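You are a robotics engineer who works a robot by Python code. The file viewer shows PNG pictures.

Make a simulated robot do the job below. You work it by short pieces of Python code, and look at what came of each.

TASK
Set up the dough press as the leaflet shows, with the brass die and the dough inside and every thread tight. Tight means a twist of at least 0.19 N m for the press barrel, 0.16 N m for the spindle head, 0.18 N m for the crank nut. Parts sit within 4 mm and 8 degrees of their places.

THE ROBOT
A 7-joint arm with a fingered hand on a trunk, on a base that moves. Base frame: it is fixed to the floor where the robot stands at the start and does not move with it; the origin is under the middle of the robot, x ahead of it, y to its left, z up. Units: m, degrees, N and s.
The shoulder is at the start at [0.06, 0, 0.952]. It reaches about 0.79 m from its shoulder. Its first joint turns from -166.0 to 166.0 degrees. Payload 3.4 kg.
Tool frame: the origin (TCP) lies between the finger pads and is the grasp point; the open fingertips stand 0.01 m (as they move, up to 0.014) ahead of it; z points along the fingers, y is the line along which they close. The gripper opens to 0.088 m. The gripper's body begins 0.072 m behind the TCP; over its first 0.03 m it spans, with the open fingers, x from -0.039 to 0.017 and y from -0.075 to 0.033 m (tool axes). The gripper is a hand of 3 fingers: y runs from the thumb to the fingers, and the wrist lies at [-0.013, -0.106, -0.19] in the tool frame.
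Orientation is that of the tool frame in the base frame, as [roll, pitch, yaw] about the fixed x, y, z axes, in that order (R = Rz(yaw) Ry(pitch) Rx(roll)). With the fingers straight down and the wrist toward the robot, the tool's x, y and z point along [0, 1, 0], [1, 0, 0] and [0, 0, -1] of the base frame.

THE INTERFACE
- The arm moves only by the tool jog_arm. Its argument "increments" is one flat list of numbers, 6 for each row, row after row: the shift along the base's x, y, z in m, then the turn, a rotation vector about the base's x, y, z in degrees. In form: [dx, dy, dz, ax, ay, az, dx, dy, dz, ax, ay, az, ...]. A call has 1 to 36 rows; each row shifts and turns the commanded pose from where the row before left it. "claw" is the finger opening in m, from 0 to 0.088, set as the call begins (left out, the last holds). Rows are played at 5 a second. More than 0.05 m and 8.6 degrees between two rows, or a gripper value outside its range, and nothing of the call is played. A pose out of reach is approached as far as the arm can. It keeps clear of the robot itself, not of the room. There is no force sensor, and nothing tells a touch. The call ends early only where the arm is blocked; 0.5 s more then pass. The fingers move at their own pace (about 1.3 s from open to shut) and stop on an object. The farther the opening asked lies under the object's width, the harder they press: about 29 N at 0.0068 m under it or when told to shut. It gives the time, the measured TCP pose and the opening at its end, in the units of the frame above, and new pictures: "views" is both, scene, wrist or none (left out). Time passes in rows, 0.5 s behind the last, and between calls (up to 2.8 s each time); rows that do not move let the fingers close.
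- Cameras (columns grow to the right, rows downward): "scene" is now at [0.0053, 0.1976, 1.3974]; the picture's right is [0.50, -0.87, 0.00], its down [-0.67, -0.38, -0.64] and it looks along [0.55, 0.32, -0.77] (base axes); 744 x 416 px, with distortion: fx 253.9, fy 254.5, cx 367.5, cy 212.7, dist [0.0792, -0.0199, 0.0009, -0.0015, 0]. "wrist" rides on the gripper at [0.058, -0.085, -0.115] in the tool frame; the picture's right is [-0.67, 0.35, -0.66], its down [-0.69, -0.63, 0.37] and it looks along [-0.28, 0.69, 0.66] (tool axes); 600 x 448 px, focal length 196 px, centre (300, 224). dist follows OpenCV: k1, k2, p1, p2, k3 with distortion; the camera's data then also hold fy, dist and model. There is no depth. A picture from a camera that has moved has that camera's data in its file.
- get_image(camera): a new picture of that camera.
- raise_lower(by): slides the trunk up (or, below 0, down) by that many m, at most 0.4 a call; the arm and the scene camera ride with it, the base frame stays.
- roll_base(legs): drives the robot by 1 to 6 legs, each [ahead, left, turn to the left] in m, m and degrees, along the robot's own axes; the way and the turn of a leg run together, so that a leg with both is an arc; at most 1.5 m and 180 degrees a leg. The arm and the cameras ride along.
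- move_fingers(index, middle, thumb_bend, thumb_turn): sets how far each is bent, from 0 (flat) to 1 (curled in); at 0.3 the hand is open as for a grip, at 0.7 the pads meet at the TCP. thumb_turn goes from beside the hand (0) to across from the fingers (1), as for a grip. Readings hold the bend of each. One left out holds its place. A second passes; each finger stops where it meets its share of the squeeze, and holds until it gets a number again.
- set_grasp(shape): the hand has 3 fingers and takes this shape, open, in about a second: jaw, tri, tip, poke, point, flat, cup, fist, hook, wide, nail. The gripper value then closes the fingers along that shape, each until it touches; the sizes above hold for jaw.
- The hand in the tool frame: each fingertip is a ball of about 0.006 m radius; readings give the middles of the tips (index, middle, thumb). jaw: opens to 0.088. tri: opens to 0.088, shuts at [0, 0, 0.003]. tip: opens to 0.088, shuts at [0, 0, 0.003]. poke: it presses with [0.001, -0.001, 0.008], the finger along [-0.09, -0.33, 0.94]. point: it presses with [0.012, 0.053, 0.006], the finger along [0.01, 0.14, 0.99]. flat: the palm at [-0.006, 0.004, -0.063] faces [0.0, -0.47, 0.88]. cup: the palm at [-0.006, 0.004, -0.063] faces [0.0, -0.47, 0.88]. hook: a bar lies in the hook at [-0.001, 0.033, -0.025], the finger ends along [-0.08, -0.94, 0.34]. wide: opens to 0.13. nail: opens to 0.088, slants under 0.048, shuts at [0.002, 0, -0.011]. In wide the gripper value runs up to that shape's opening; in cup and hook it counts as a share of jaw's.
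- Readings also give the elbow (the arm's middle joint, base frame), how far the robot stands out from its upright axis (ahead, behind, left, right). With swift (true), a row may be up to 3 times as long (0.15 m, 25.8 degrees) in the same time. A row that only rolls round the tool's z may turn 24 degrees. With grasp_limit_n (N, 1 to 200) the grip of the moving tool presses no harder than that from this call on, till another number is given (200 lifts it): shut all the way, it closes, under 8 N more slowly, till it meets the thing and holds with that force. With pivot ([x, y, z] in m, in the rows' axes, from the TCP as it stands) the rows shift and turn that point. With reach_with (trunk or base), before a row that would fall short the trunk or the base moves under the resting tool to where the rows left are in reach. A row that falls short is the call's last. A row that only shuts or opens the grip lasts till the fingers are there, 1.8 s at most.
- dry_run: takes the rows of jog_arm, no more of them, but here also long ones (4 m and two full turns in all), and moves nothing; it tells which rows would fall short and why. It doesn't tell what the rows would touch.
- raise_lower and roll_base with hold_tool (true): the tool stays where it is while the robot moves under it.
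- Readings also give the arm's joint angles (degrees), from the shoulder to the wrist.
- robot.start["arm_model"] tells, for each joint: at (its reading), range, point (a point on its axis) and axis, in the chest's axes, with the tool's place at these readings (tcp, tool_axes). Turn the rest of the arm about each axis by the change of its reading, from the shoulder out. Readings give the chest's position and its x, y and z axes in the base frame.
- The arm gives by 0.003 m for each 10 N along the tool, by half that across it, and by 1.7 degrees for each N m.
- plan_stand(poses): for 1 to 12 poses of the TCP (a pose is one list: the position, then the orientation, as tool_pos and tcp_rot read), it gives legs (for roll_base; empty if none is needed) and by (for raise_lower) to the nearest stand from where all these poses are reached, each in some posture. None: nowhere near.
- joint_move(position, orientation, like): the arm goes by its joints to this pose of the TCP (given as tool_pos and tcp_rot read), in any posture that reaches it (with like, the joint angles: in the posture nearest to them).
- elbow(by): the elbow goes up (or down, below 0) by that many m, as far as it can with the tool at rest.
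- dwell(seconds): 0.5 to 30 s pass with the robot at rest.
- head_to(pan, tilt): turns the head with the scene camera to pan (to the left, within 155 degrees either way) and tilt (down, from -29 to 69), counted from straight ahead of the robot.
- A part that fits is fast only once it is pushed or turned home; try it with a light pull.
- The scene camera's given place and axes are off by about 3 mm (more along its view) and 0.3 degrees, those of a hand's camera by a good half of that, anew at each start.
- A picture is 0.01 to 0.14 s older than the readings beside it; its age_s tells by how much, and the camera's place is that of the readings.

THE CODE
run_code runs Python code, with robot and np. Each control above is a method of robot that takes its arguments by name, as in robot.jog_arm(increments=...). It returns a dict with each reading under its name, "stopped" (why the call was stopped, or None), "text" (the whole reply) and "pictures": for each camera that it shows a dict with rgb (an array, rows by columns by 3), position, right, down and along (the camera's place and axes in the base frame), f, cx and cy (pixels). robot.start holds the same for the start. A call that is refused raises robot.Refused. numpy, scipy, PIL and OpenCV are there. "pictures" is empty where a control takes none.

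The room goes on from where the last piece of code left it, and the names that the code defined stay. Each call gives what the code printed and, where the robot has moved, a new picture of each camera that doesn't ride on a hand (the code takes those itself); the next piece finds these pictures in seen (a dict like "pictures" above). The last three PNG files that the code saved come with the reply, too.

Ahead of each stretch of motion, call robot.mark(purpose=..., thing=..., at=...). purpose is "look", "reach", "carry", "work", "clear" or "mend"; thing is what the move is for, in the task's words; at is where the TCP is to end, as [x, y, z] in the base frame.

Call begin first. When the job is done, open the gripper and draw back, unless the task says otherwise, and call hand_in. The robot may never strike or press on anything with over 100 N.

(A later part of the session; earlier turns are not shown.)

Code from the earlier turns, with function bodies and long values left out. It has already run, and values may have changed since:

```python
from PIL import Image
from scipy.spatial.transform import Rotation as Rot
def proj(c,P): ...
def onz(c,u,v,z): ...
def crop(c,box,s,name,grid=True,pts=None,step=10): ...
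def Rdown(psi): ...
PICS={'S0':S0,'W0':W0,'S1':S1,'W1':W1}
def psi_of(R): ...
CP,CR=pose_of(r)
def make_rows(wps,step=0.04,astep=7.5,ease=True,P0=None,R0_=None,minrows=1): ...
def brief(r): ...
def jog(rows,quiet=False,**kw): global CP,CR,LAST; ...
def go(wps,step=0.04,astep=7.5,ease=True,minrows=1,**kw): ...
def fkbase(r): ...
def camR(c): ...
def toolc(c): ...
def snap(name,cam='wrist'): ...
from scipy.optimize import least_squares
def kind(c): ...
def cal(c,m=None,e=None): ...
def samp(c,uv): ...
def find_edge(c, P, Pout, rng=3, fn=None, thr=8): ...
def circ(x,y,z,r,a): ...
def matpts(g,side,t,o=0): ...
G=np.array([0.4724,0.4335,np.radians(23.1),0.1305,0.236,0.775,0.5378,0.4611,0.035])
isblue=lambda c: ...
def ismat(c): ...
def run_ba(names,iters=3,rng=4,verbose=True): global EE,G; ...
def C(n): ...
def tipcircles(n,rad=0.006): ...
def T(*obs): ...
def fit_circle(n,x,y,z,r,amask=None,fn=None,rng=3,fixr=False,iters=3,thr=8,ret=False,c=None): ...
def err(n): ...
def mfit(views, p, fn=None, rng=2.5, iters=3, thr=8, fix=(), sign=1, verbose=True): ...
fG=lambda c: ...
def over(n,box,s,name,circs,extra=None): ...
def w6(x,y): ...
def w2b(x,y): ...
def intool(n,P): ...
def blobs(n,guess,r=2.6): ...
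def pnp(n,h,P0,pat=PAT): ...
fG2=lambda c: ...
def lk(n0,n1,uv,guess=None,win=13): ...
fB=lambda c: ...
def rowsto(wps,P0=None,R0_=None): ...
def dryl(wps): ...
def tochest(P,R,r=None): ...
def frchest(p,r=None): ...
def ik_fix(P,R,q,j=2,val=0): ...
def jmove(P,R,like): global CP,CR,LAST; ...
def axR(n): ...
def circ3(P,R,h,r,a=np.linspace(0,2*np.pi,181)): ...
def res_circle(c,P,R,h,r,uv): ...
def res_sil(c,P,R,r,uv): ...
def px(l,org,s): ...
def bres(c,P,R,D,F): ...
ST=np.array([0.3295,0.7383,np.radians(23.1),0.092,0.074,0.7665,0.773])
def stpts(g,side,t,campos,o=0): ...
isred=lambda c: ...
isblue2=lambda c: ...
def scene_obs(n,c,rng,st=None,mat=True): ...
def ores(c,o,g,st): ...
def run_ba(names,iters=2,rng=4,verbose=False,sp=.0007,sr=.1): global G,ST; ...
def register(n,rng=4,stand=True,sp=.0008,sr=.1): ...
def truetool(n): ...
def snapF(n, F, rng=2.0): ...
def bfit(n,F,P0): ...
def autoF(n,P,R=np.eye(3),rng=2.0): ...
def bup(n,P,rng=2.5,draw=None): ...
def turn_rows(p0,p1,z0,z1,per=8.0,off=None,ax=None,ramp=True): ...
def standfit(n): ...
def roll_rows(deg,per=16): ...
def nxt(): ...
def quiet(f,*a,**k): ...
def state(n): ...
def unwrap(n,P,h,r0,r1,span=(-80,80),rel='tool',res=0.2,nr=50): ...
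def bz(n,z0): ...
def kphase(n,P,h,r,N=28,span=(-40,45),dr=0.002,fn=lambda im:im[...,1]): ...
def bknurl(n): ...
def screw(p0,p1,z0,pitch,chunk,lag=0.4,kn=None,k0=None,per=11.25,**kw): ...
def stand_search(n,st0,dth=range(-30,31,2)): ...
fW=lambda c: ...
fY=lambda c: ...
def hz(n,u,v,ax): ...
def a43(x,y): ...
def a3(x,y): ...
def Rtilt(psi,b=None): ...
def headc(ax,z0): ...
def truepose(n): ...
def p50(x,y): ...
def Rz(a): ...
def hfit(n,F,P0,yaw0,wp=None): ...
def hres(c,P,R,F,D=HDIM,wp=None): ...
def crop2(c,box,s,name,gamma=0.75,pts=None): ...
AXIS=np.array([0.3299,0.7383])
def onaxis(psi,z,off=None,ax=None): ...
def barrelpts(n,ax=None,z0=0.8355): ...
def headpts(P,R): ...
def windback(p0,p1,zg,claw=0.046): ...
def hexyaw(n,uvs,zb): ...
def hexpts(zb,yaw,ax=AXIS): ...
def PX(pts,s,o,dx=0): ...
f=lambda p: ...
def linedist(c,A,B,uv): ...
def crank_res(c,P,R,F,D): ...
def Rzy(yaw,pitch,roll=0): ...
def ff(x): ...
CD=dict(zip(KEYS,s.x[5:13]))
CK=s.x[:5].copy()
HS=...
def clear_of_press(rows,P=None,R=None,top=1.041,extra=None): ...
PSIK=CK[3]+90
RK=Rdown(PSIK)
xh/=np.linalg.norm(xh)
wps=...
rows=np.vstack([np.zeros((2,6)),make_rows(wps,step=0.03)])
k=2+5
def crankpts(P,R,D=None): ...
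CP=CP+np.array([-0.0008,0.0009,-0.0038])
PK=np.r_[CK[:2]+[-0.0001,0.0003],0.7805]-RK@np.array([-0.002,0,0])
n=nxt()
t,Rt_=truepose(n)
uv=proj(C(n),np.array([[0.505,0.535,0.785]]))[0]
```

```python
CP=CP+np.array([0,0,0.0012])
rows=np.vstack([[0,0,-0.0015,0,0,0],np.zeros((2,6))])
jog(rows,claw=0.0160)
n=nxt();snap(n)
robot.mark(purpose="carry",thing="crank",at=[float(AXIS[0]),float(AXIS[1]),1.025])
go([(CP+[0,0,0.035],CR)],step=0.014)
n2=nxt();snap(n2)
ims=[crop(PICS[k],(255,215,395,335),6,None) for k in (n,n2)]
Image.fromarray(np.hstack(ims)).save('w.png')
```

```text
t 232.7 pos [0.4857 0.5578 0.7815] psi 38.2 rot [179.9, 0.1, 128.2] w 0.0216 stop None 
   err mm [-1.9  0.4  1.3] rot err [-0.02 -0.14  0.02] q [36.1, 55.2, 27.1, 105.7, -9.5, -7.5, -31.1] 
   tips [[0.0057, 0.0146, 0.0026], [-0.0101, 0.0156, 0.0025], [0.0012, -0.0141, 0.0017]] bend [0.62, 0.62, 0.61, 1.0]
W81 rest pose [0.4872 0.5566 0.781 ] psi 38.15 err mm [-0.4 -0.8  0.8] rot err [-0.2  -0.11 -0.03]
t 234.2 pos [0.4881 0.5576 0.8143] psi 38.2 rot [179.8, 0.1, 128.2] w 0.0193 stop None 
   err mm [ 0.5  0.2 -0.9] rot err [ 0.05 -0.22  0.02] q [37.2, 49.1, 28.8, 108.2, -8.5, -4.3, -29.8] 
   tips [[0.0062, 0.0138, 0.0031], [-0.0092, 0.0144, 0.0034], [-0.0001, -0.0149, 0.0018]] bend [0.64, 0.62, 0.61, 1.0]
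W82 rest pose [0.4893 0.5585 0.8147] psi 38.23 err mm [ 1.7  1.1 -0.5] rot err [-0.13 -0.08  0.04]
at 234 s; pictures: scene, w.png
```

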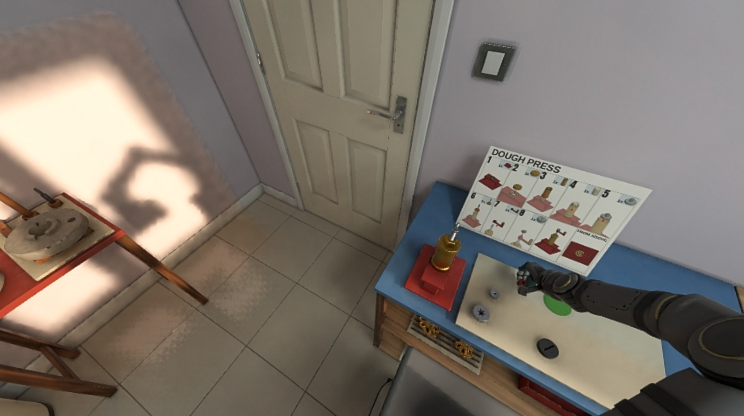

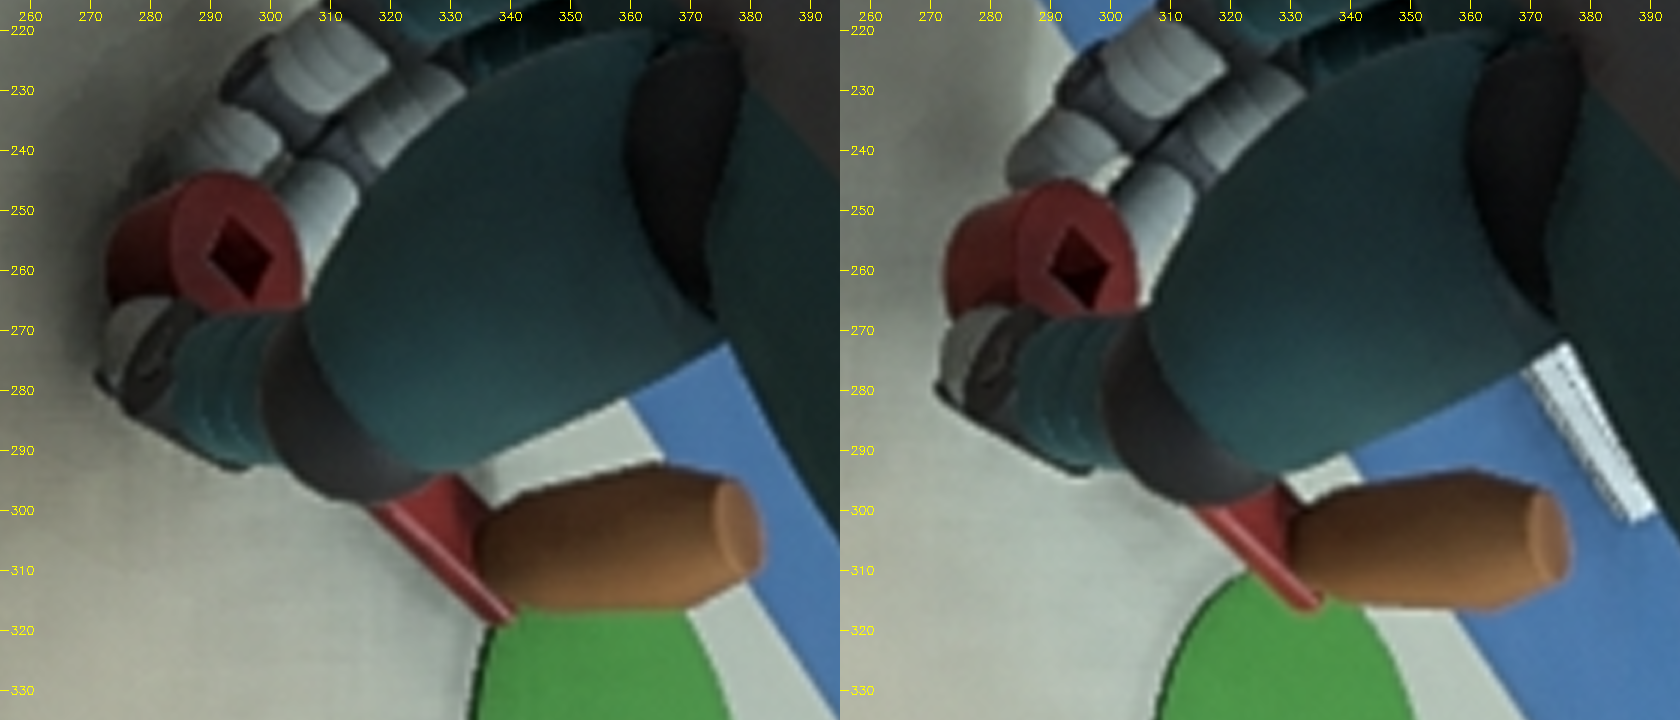

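```python
n3=nxt();snap(n3)
a=crop(PICS[n3],(266,236,314,276),20,None);b=crop(PICS[n3],(308,286,384,326),20,None)
Image.fromarray(a).save('a.png');Image.fromarray(b).save('b.png')
print(n3,PICS[n3]['age_s'] if 'age_s' in PICS[n3] else None)
```

```text
W83 rest pose [0.4893 0.5585 0.8147] psi 38.23 err mm [ 1.7  1.1 -0.5] rot err [-0.13 -0.08  0.04]
W83 0.103
at 234 s; pictures: a.png, b.png
```

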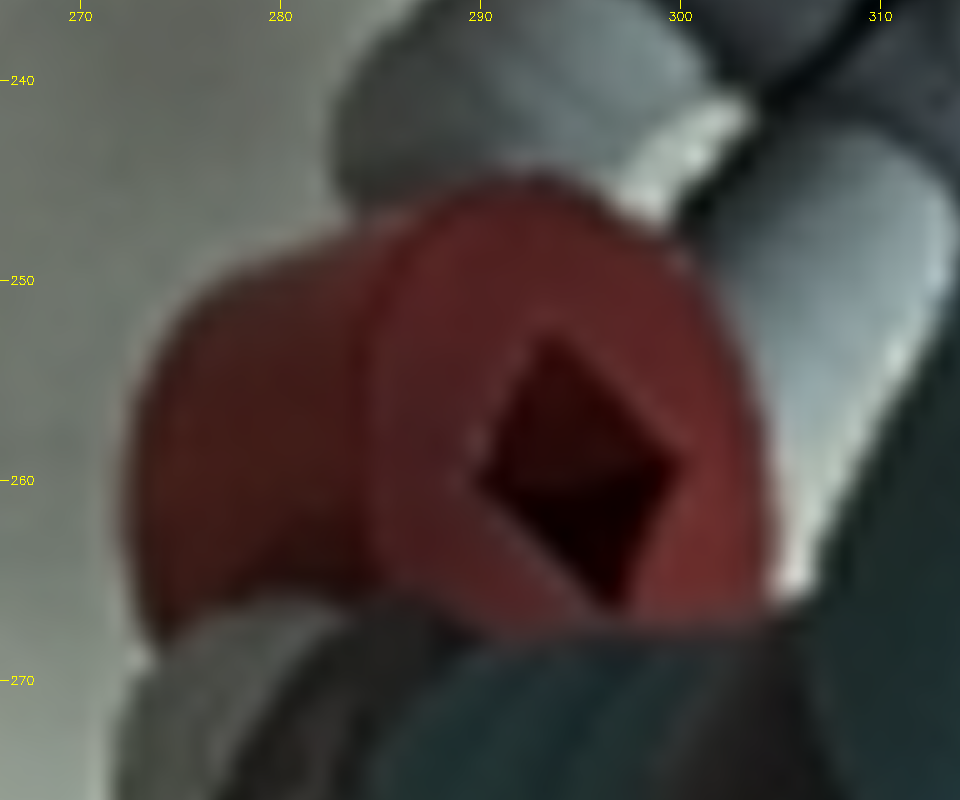

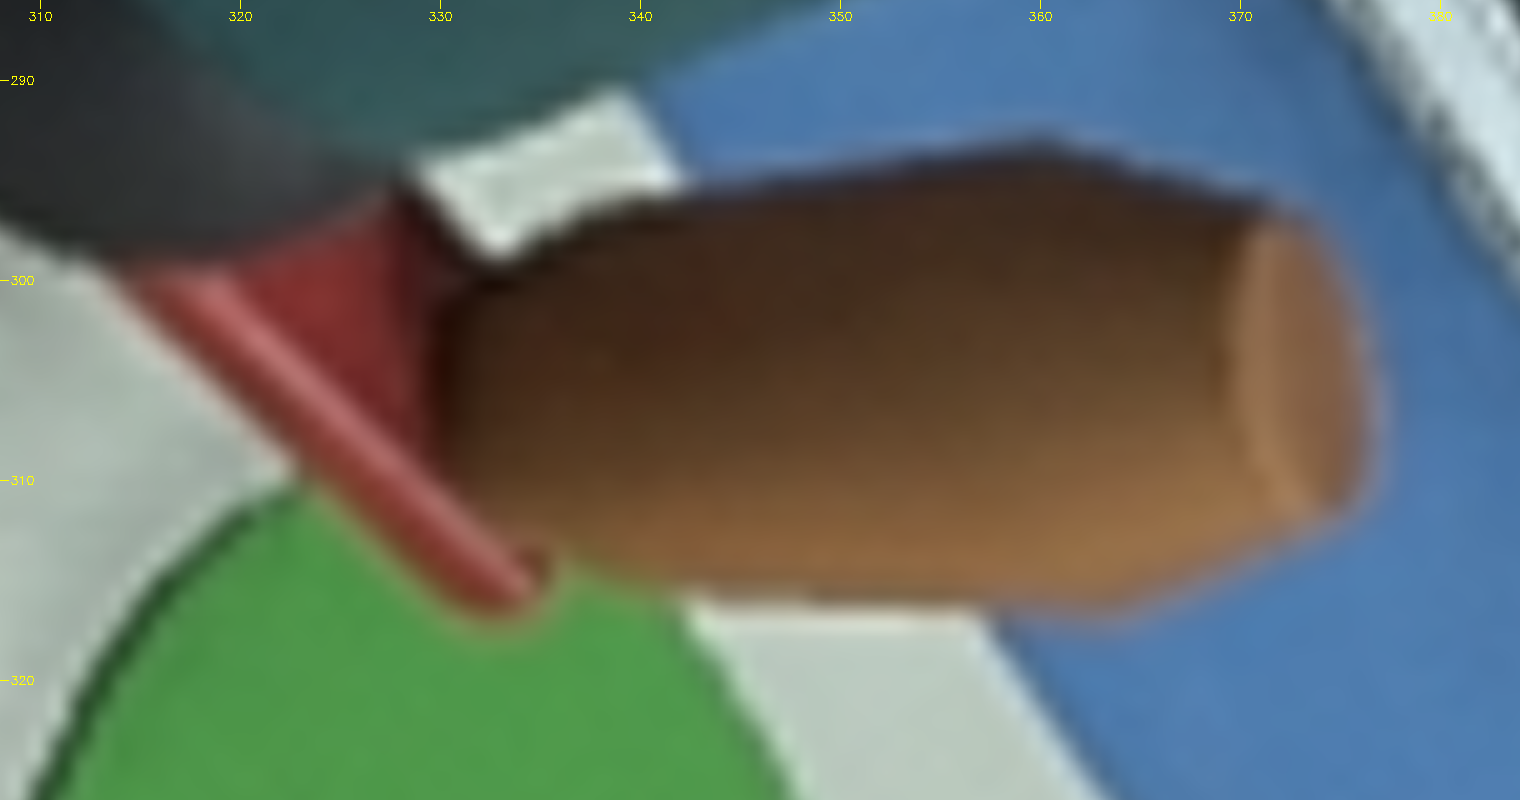

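```python
def kfit(n,F,x0=None,sy=0.0006,y0=0.0):
    c=cal(PICS[n]);t,Rt_=toolc(PICS[n])
    def pose(x): return t+Rt_@x[:3],Rt_@np.diag([-1,1,-1.])@Rzy(x[3],x[4],x[5])
    def f(x):
        P,R=pose(x);o=[crank_res(c,P,R,F,CD)/0.3]
        if 'corner' in F: o.append((proj(c,P+np.array([[CD['e'],-CD['w']+0.0004,CD['a1']-0.0003]])@R.T)[0]-F['corner'][0])/0.3)
        mid=Rt_.T@(P+R[:,2]*0.008-t)
        return np.concatenate(o+[[(mid[1]-y0)/sy]])
    s=least_squares(f,np.r_[-0.002,0,0.012,0,2,0] if x0 is None else x0,x_scale=[1e-3]*3+[1]*3,loss='soft_l1')
    cov=np.linalg.inv(s.jac.T@s.jac)
    print(n,'hub base in tool',(s.x[:3]*1e3).round(1),'yaw,pitch,roll',s.x[3:].round(2),'sd',(np.sqrt(np.diag(cov))*[1e3,1e3,1e3,1,1,1]).round(2),'rms',s.fun.std().round(2))
    P,R=pose(s.x);return s.x,P,R
# arm end corner from the mat view W80
p_=onz(C('W80'),250+700/8,215+822/8,CK[2]+CD['a1']-0.0003);print(Rzy(CK[3],0).T@(p_-CK[:3]))
CD['e']=0.0722
fa=lambda p:PX(p,20,(266,236));fb=lambda p:PX(p,20,(308,286))
F83=dict(hole=fa([(540,328),(690,463),(618,622),(472,478)]),top=fa([(368,450),(372,330),(410,235),(460,188),(530,172),(600,197),(680,262),(735,350),(768,460),(778,560),(385,560)]),
 bot=fa([(215,285),(165,345),(132,430),(126,520),(142,620)]),ht=fb([(1305,365)]),edge=fb([(215,290),(400,470),(420,185),(485,255)]),low=fb([(110,280),(420,590)]),corner=fb([(520,588)]))
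xk,Pk,Rk=kfit('W83',F83)
crop(PICS['W83'],(255,225,395,330),10,'w.png',pts=proj(cal(PICS['W83']),crankpts(Pk,Rk)));
```

```text
[ 0.0707 -0.0058  0.0052]
W83 hub base in tool [-1.   0.1  9.5] yaw,pitch,roll [ 1.81  6.78 -0.57] sd [0.3  0.42 0.52 0.36 0.39 0.38] rms 1.0
at 234 s; pictures: w.png
```

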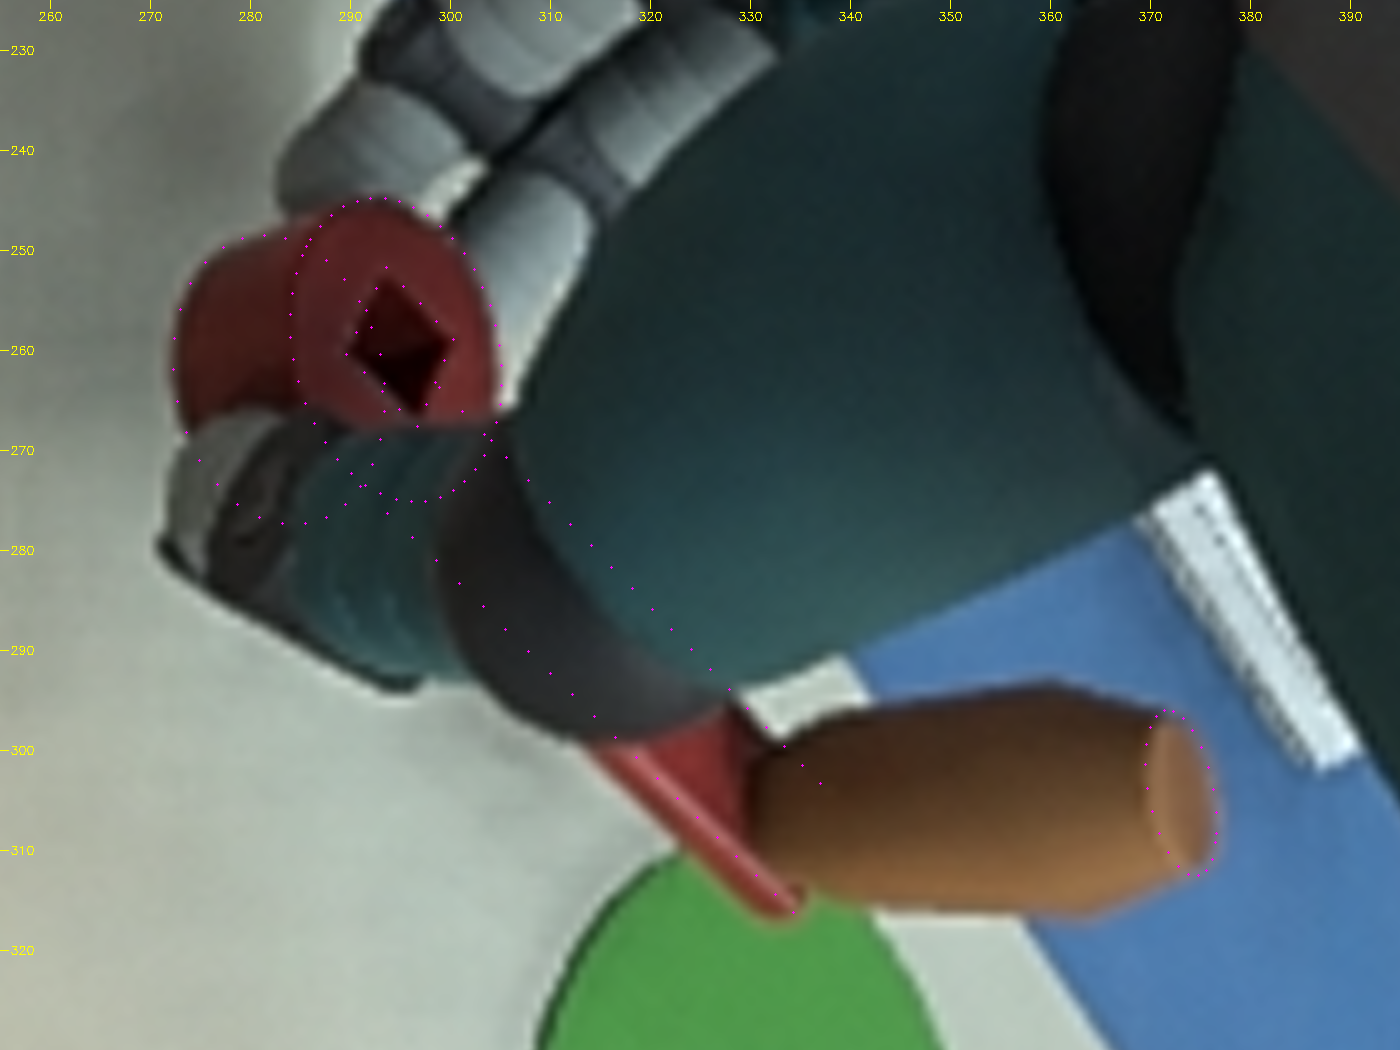

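```python
CD['e']=0.0709
xk,Pk,Rk=kfit('W83',F83)
a=crop(PICS['W81'],(266,236,314,276),20,'a.png');b=crop(PICS['W81'],(312,286,388,326),20,'b.png')
```

```text
W83 hub base in tool [-1.3  0.5 10.1] yaw,pitch,roll [ 1.33  6.2  -0.78] sd [0.3  0.44 0.53 0.34 0.39 0.35] rms 0.93
at 234 s; pictures: a.png, b.png
```

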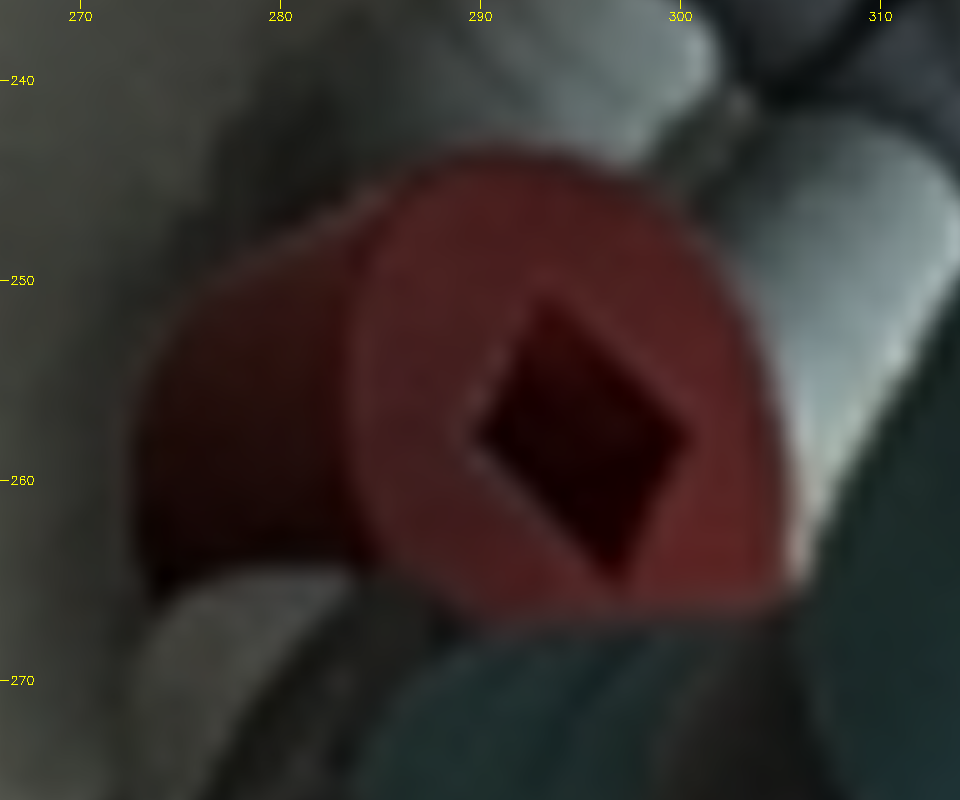

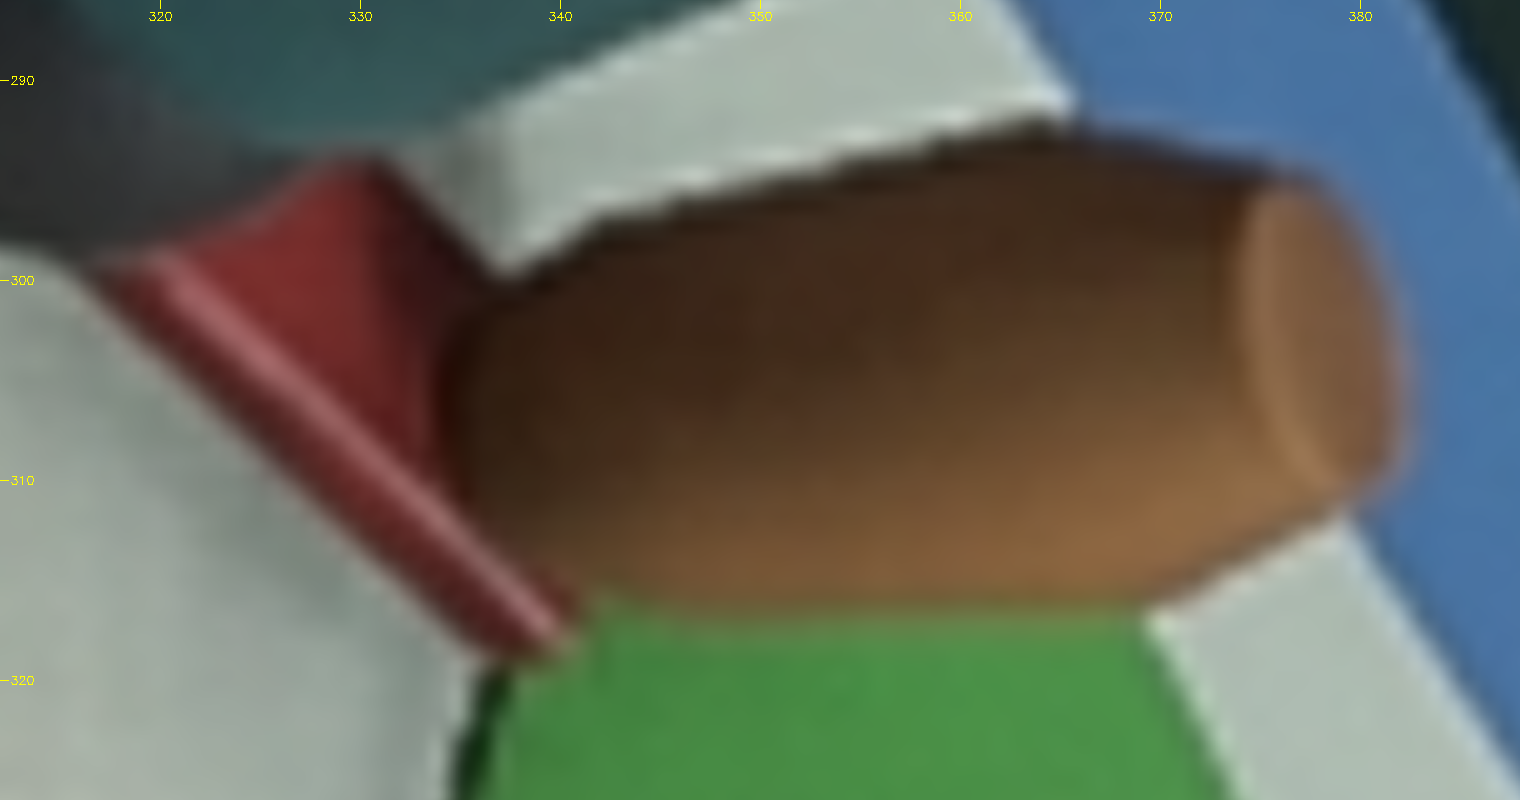

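```python
fb=lambda p:PX(p,20,(312,286))
F81=dict(hole=fa([(540,288),(698,433),(620,597),(468,437)]),top=fa([(348,440),(352,320),(390,208),(440,162),(510,147),(590,160),(680,215),(745,315),(780,420),(795,540),(375,545)]),
 bot=fa([(205,295),(160,350),(134,430),(132,500),(148,580)]),ht=fb([(1322,335)]),edge=fb([(170,280),(440,525),(385,160),(500,270)]),low=fb([(90,280),(460,640)]),corner=fb([(555,635)]))
x81,_,_=kfit('W81',F81)
MK=np.diag([-1,1,-1.])
def crank_goal(xk,yaw,base):
    Rin=MK@Rzy(*xk[3:]);R=Rz(yaw)@Rin.T;return np.array(base)-R@xk[:3],R
YAWK=16.0
Ph,Rh=crank_goal(xk,YAWK,np.r_[AXIS,1.040+0.024]);print(Ph,psi_of(Rh))
mid=Rot.from_rotvec(0.75*Rot.from_matrix(Rh@CR.T).as_rotvec()).as_matrix()@CR
mid0=Rot.from_rotvec(0.3*Rot.from_matrix(Rh@CR.T).as_rotvec()).as_matrix()@CR
wps=[(np.array([0.462,0.587,0.94]),mid0),(np.array([0.40,0.658,1.06]),mid),(np.array([0.36,0.704,1.08]),Rh),(Ph,Rh)]
rows=make_rows(wps,step=0.026,astep=6)
print(len(rows),clear_of_press(rows,extra=np.array([[-0.002,0,0.004,0.014],[-0.035,0,0.011,0.008],[-0.068,0,0.012,0.01]])))
print(robot.dry_run(increments=[float(x) for x in rows.ravel()])['text'][:300])
```

```text
W81 hub base in tool [-1.7  1.4  9.9] yaw,pitch,roll [-1.19  0.82 -1.29] sd [0.35 0.5  0.61 0.44 0.52 0.32] rms 0.92
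[0.3277 0.737  1.0739] 104.6811866806699
17 [(136, 13), (136, 13), (140, 13), (146, 13), (151, 6), (140, 3), (126, 3), (115, 0), (105, 3), (87, 3), (75, 3), (64, 0), (46, 0), (34, 0), (29, 0), (19, 14), (17, 14)]
every row is in reach
fingertips at the last pose, as now bent (base frame): [[0.319, 0.749, 1.071], [0.333, 0.754, 1.073], [0.332, 0.722, 1.072]]
at 234 s; pictures: scene
```

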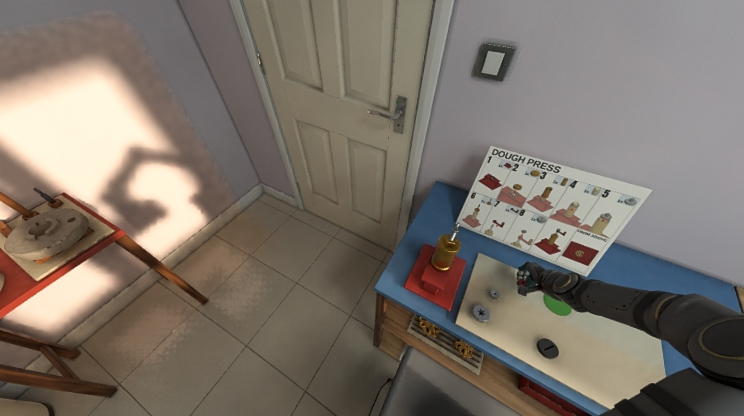

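```python
robot.mark(purpose="carry",thing="crank",at=[float(Ph[0]),float(Ph[1]),1.025])
jog(rows)
n=nxt();snap(n);register(n);t,Rt_=truepose(n);print(t-CP)
def spindlepts(P,yaw):
    R=Rz(yaw);s=0.0036;L=[]
    for h in (0.078,0.0917):
        sq=np.array([[s,s,h],[s,-s,h],[-s,-s,h],[-s,s,h],[s,s,h]]);L+=[np.linspace(sq[i],sq[i+1],4) for i in range(4)]
    return np.vstack([P+np.vstack(L)@R.T,headpts(P,R),hexpts(P[2],yaw+90,P[:2])])
crop(PICS[n],(200,225,395,330),8,'w.png',pts=proj(C(n),spindlepts(np.r_[AXIS,0.9367],16)))
Image.fromarray(PICS[n]['rgb']).resize((1200,896),Image.BICUBIC).save('w2.png')
```

```text
t 238.2 pos [0.3266 0.7382 1.0756] psi 104.6 rot [179.0, 6.2, -165.5] w 0.017 stop None 
   err mm [-1.1  1.2  1.7] rot err [ 0.07 -0.   -0.07] q [51.3, 36.5, 83.9, 102.0, -10.0, 46.5, -56.2] 
   tips [[0.0052, 0.0138, 0.0045], [-0.0099, 0.0139, 0.0033], [-0.0001, -0.0149, 0.0018]] bend [0.62, 0.63, 0.61, 1.0]
W84 rest pose [0.3268 0.739  1.076 ] psi 104.74 err mm [-1.   2.   2.2] rot err [-0.12 -0.12  0.06]
reg W84 [ 0.19  1.87 -0.45] [-0.07 -0.   -0.04] [(0, 10, -0.17, 0.12), (5, 11, 0.03, 0.11), (6, 35, -0.04, 0.38), (2, 6, 0.35, 0.53), (7, 20, 0.16, 0.15), (8, 30, 0.15, 0.14)]
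[0.0008 0.0009 0.002 ]
at 238 s; pictures: scene, w.png, w2.png
```

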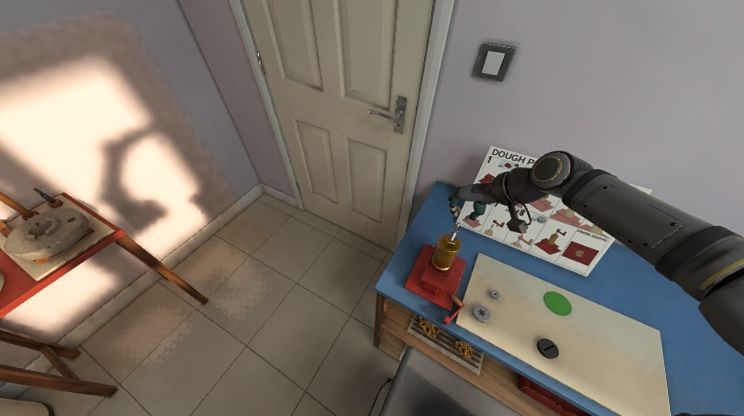

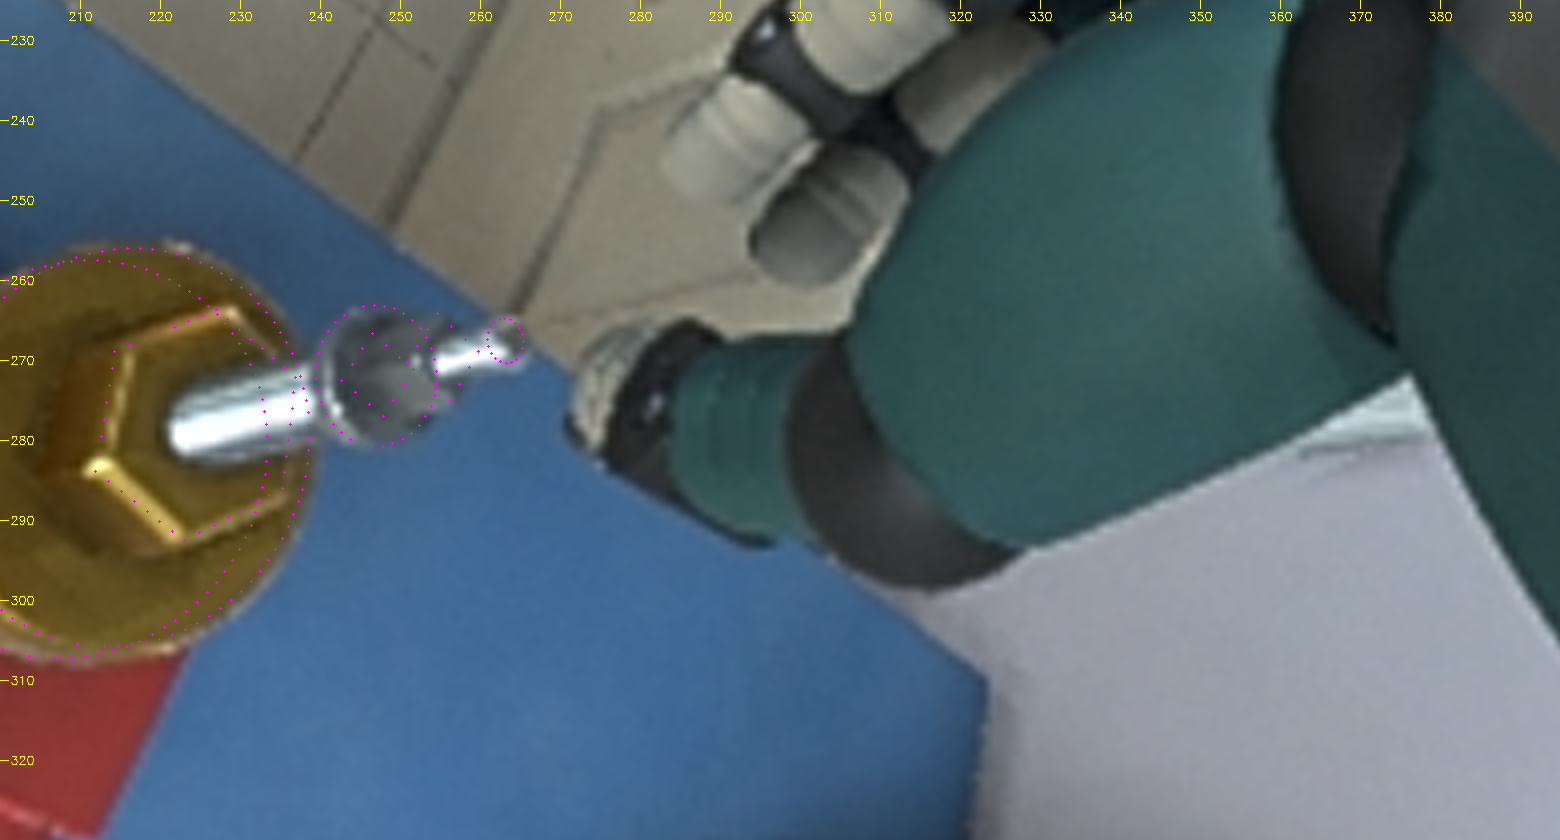

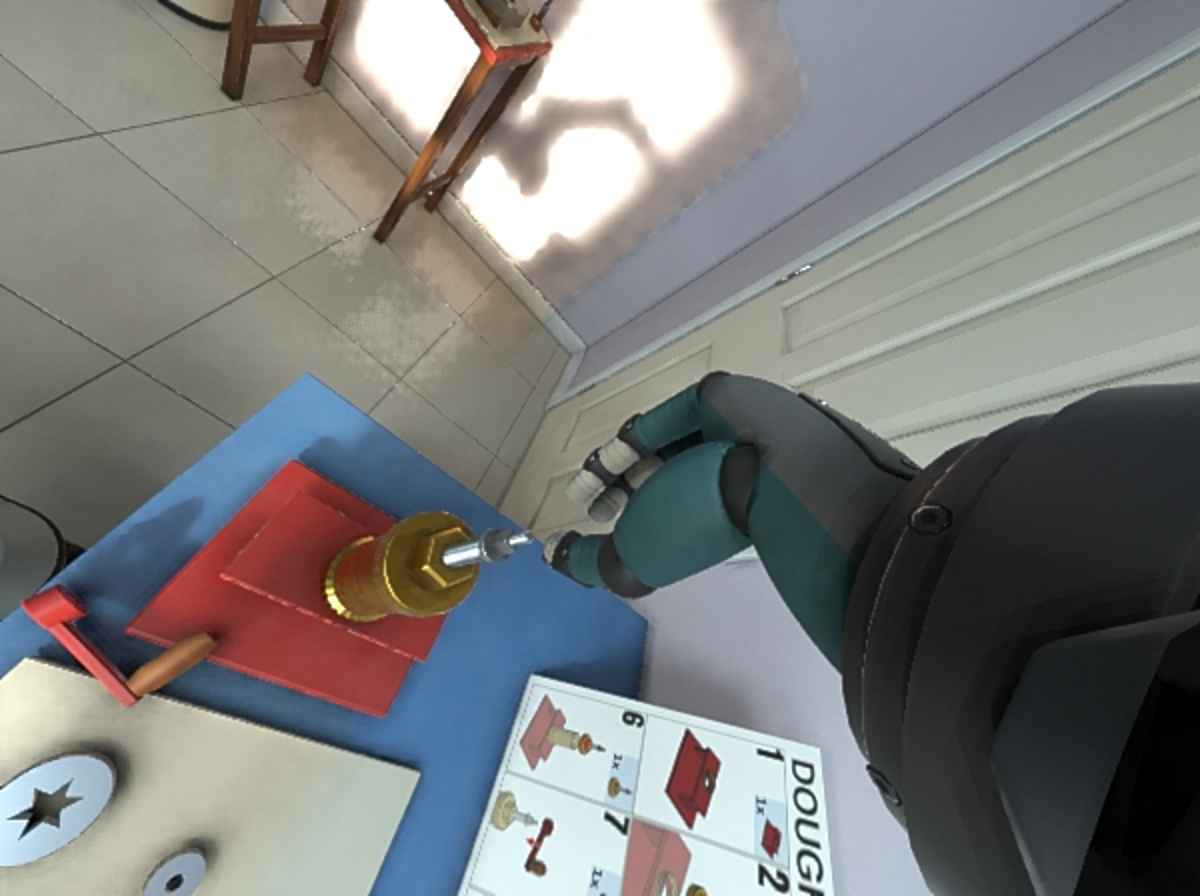

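```python
n=nxt();snap(n);c=snap('S_b','scene')
Image.fromarray(PICS[n]['rgb']).resize((1200,896),Image.BICUBIC).save('w2.png')
Image.fromarray(c['rgb']).resize((1488,832),Image.BICUBIC).save('s.png')
crop(c,(360,220,600,416),6,'s2.png');
```

```text
W85 rest pose [0.3268 0.739  1.076 ] psi 104.74 err mm [-1.   2.   2.2] rot err [-0.12 -0.12  0.06]
at 238 s; pictures: w2.png, s.png, s2.png
```

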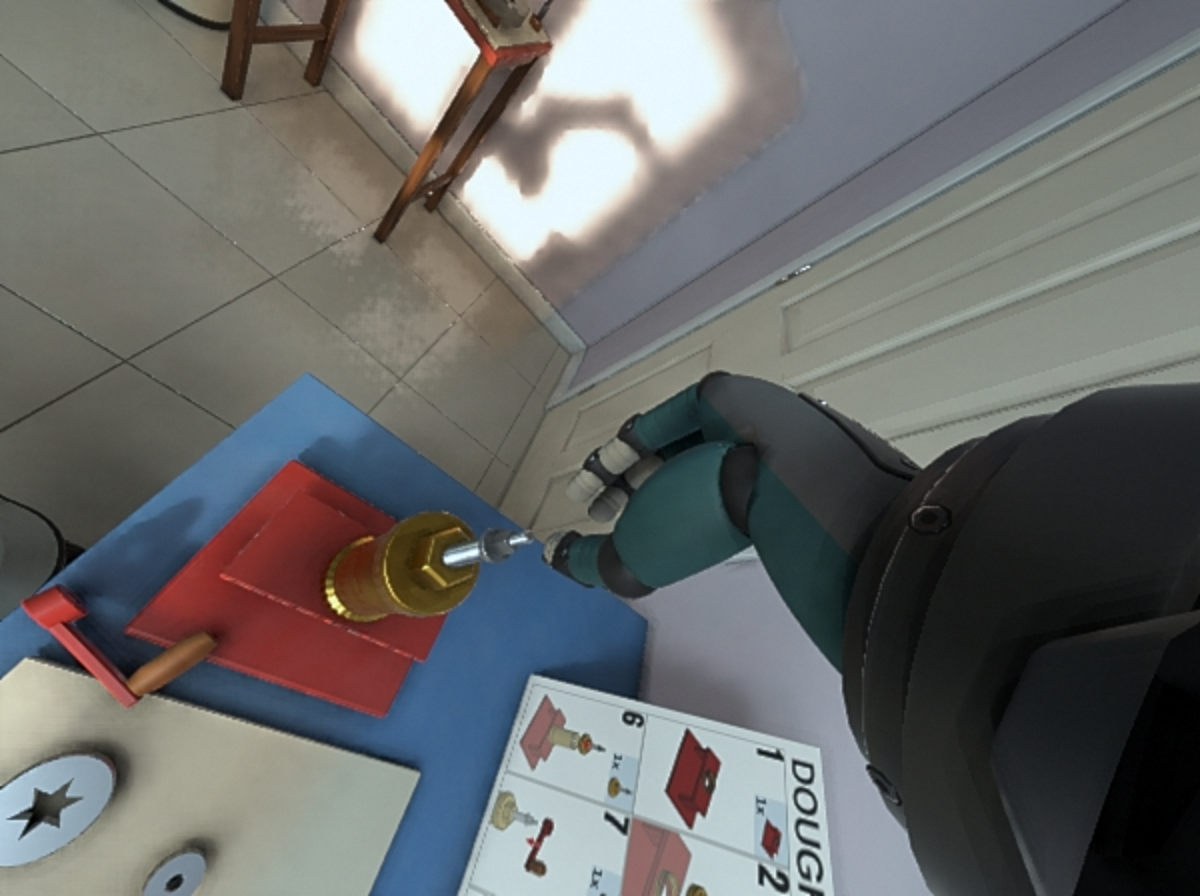

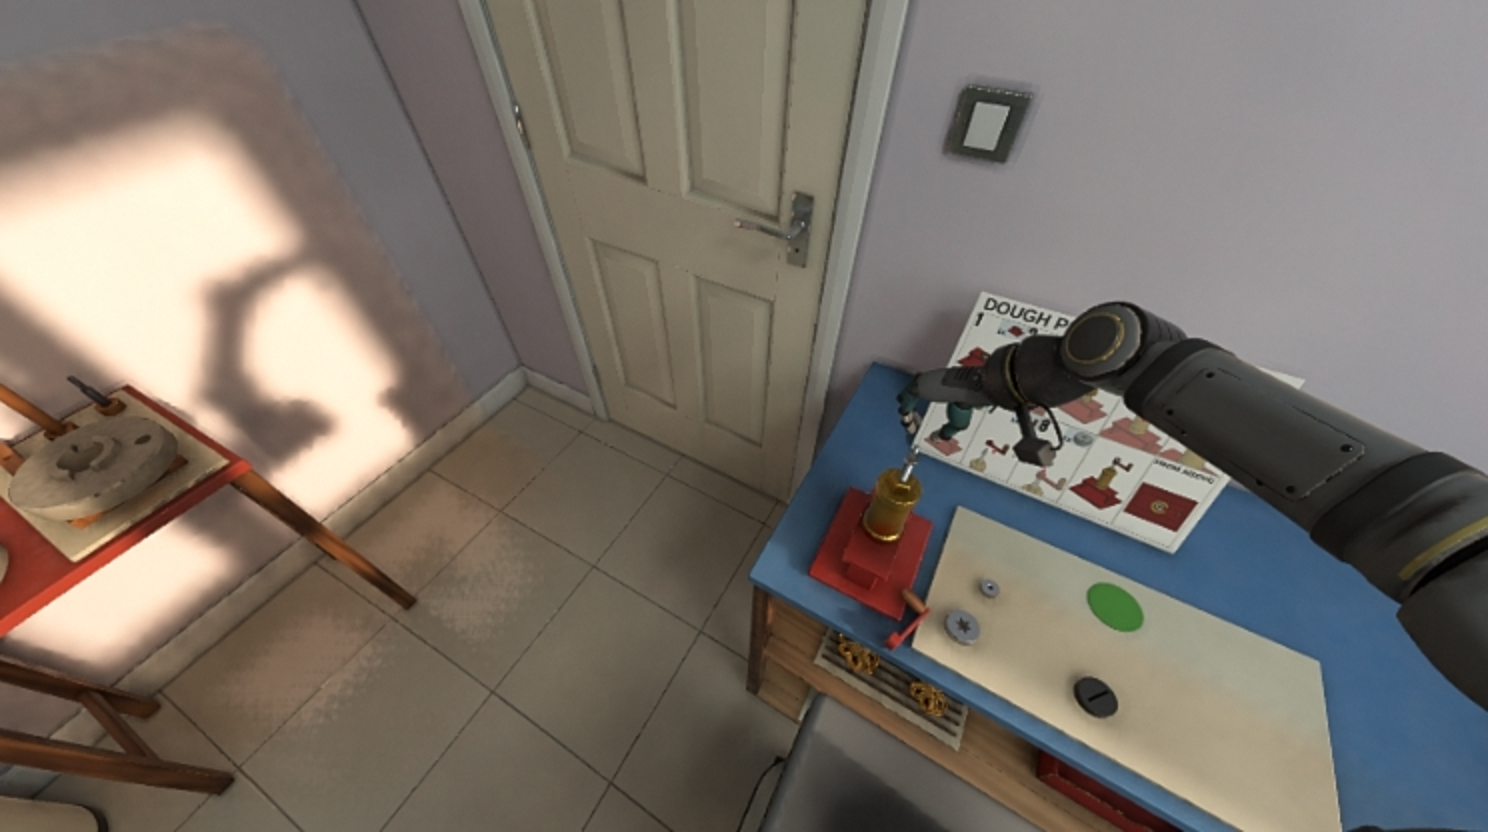

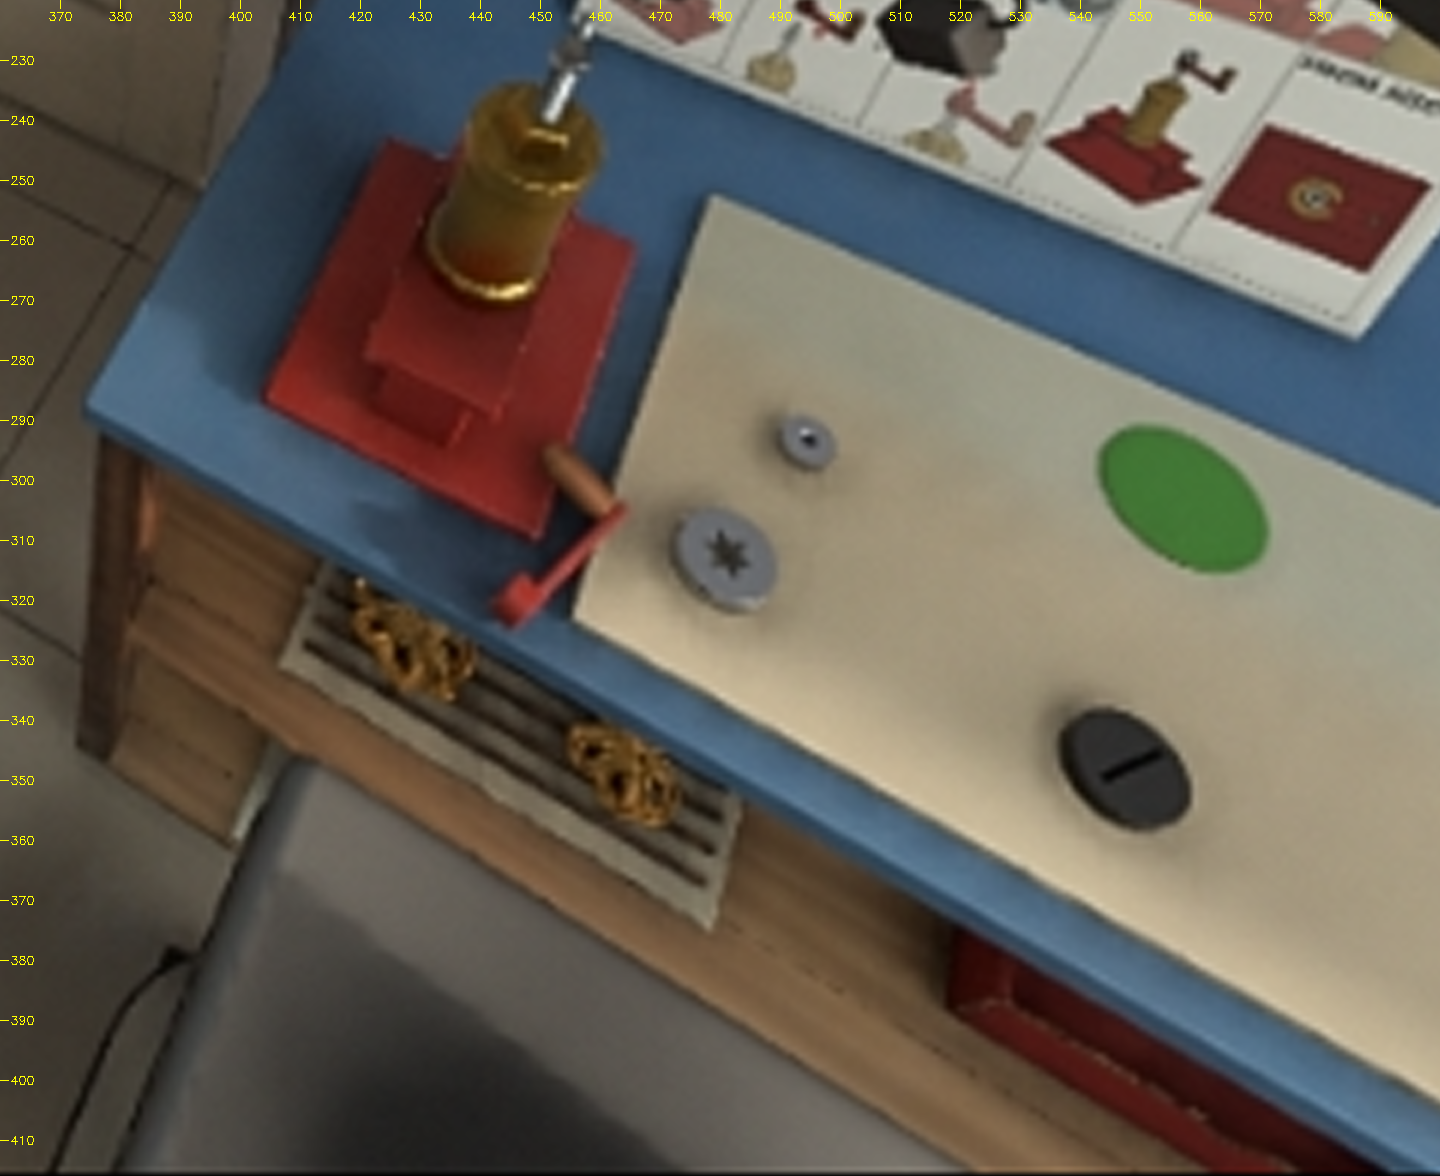

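```python
crop(PICS['W85'],(0,280,125,365),12,'a.png');crop(PICS['S_b'],(430,285,475,333),22,'b.png');
print(G,ST)
print([k for k in EE if k.startswith('S')])
```

```text
[0.4775 0.4328 0.4015 0.1345 0.2392 0.7684 0.548  0.4626 0.0366] [0.3302 0.7385 0.4188 0.095  0.0758 0.7653 0.7682]
['S0', 'S1', 'S2', 'S3', 'S5', 'S7', 'S8', 'S10']
at 238 s; pictures: a.png, b.png
```

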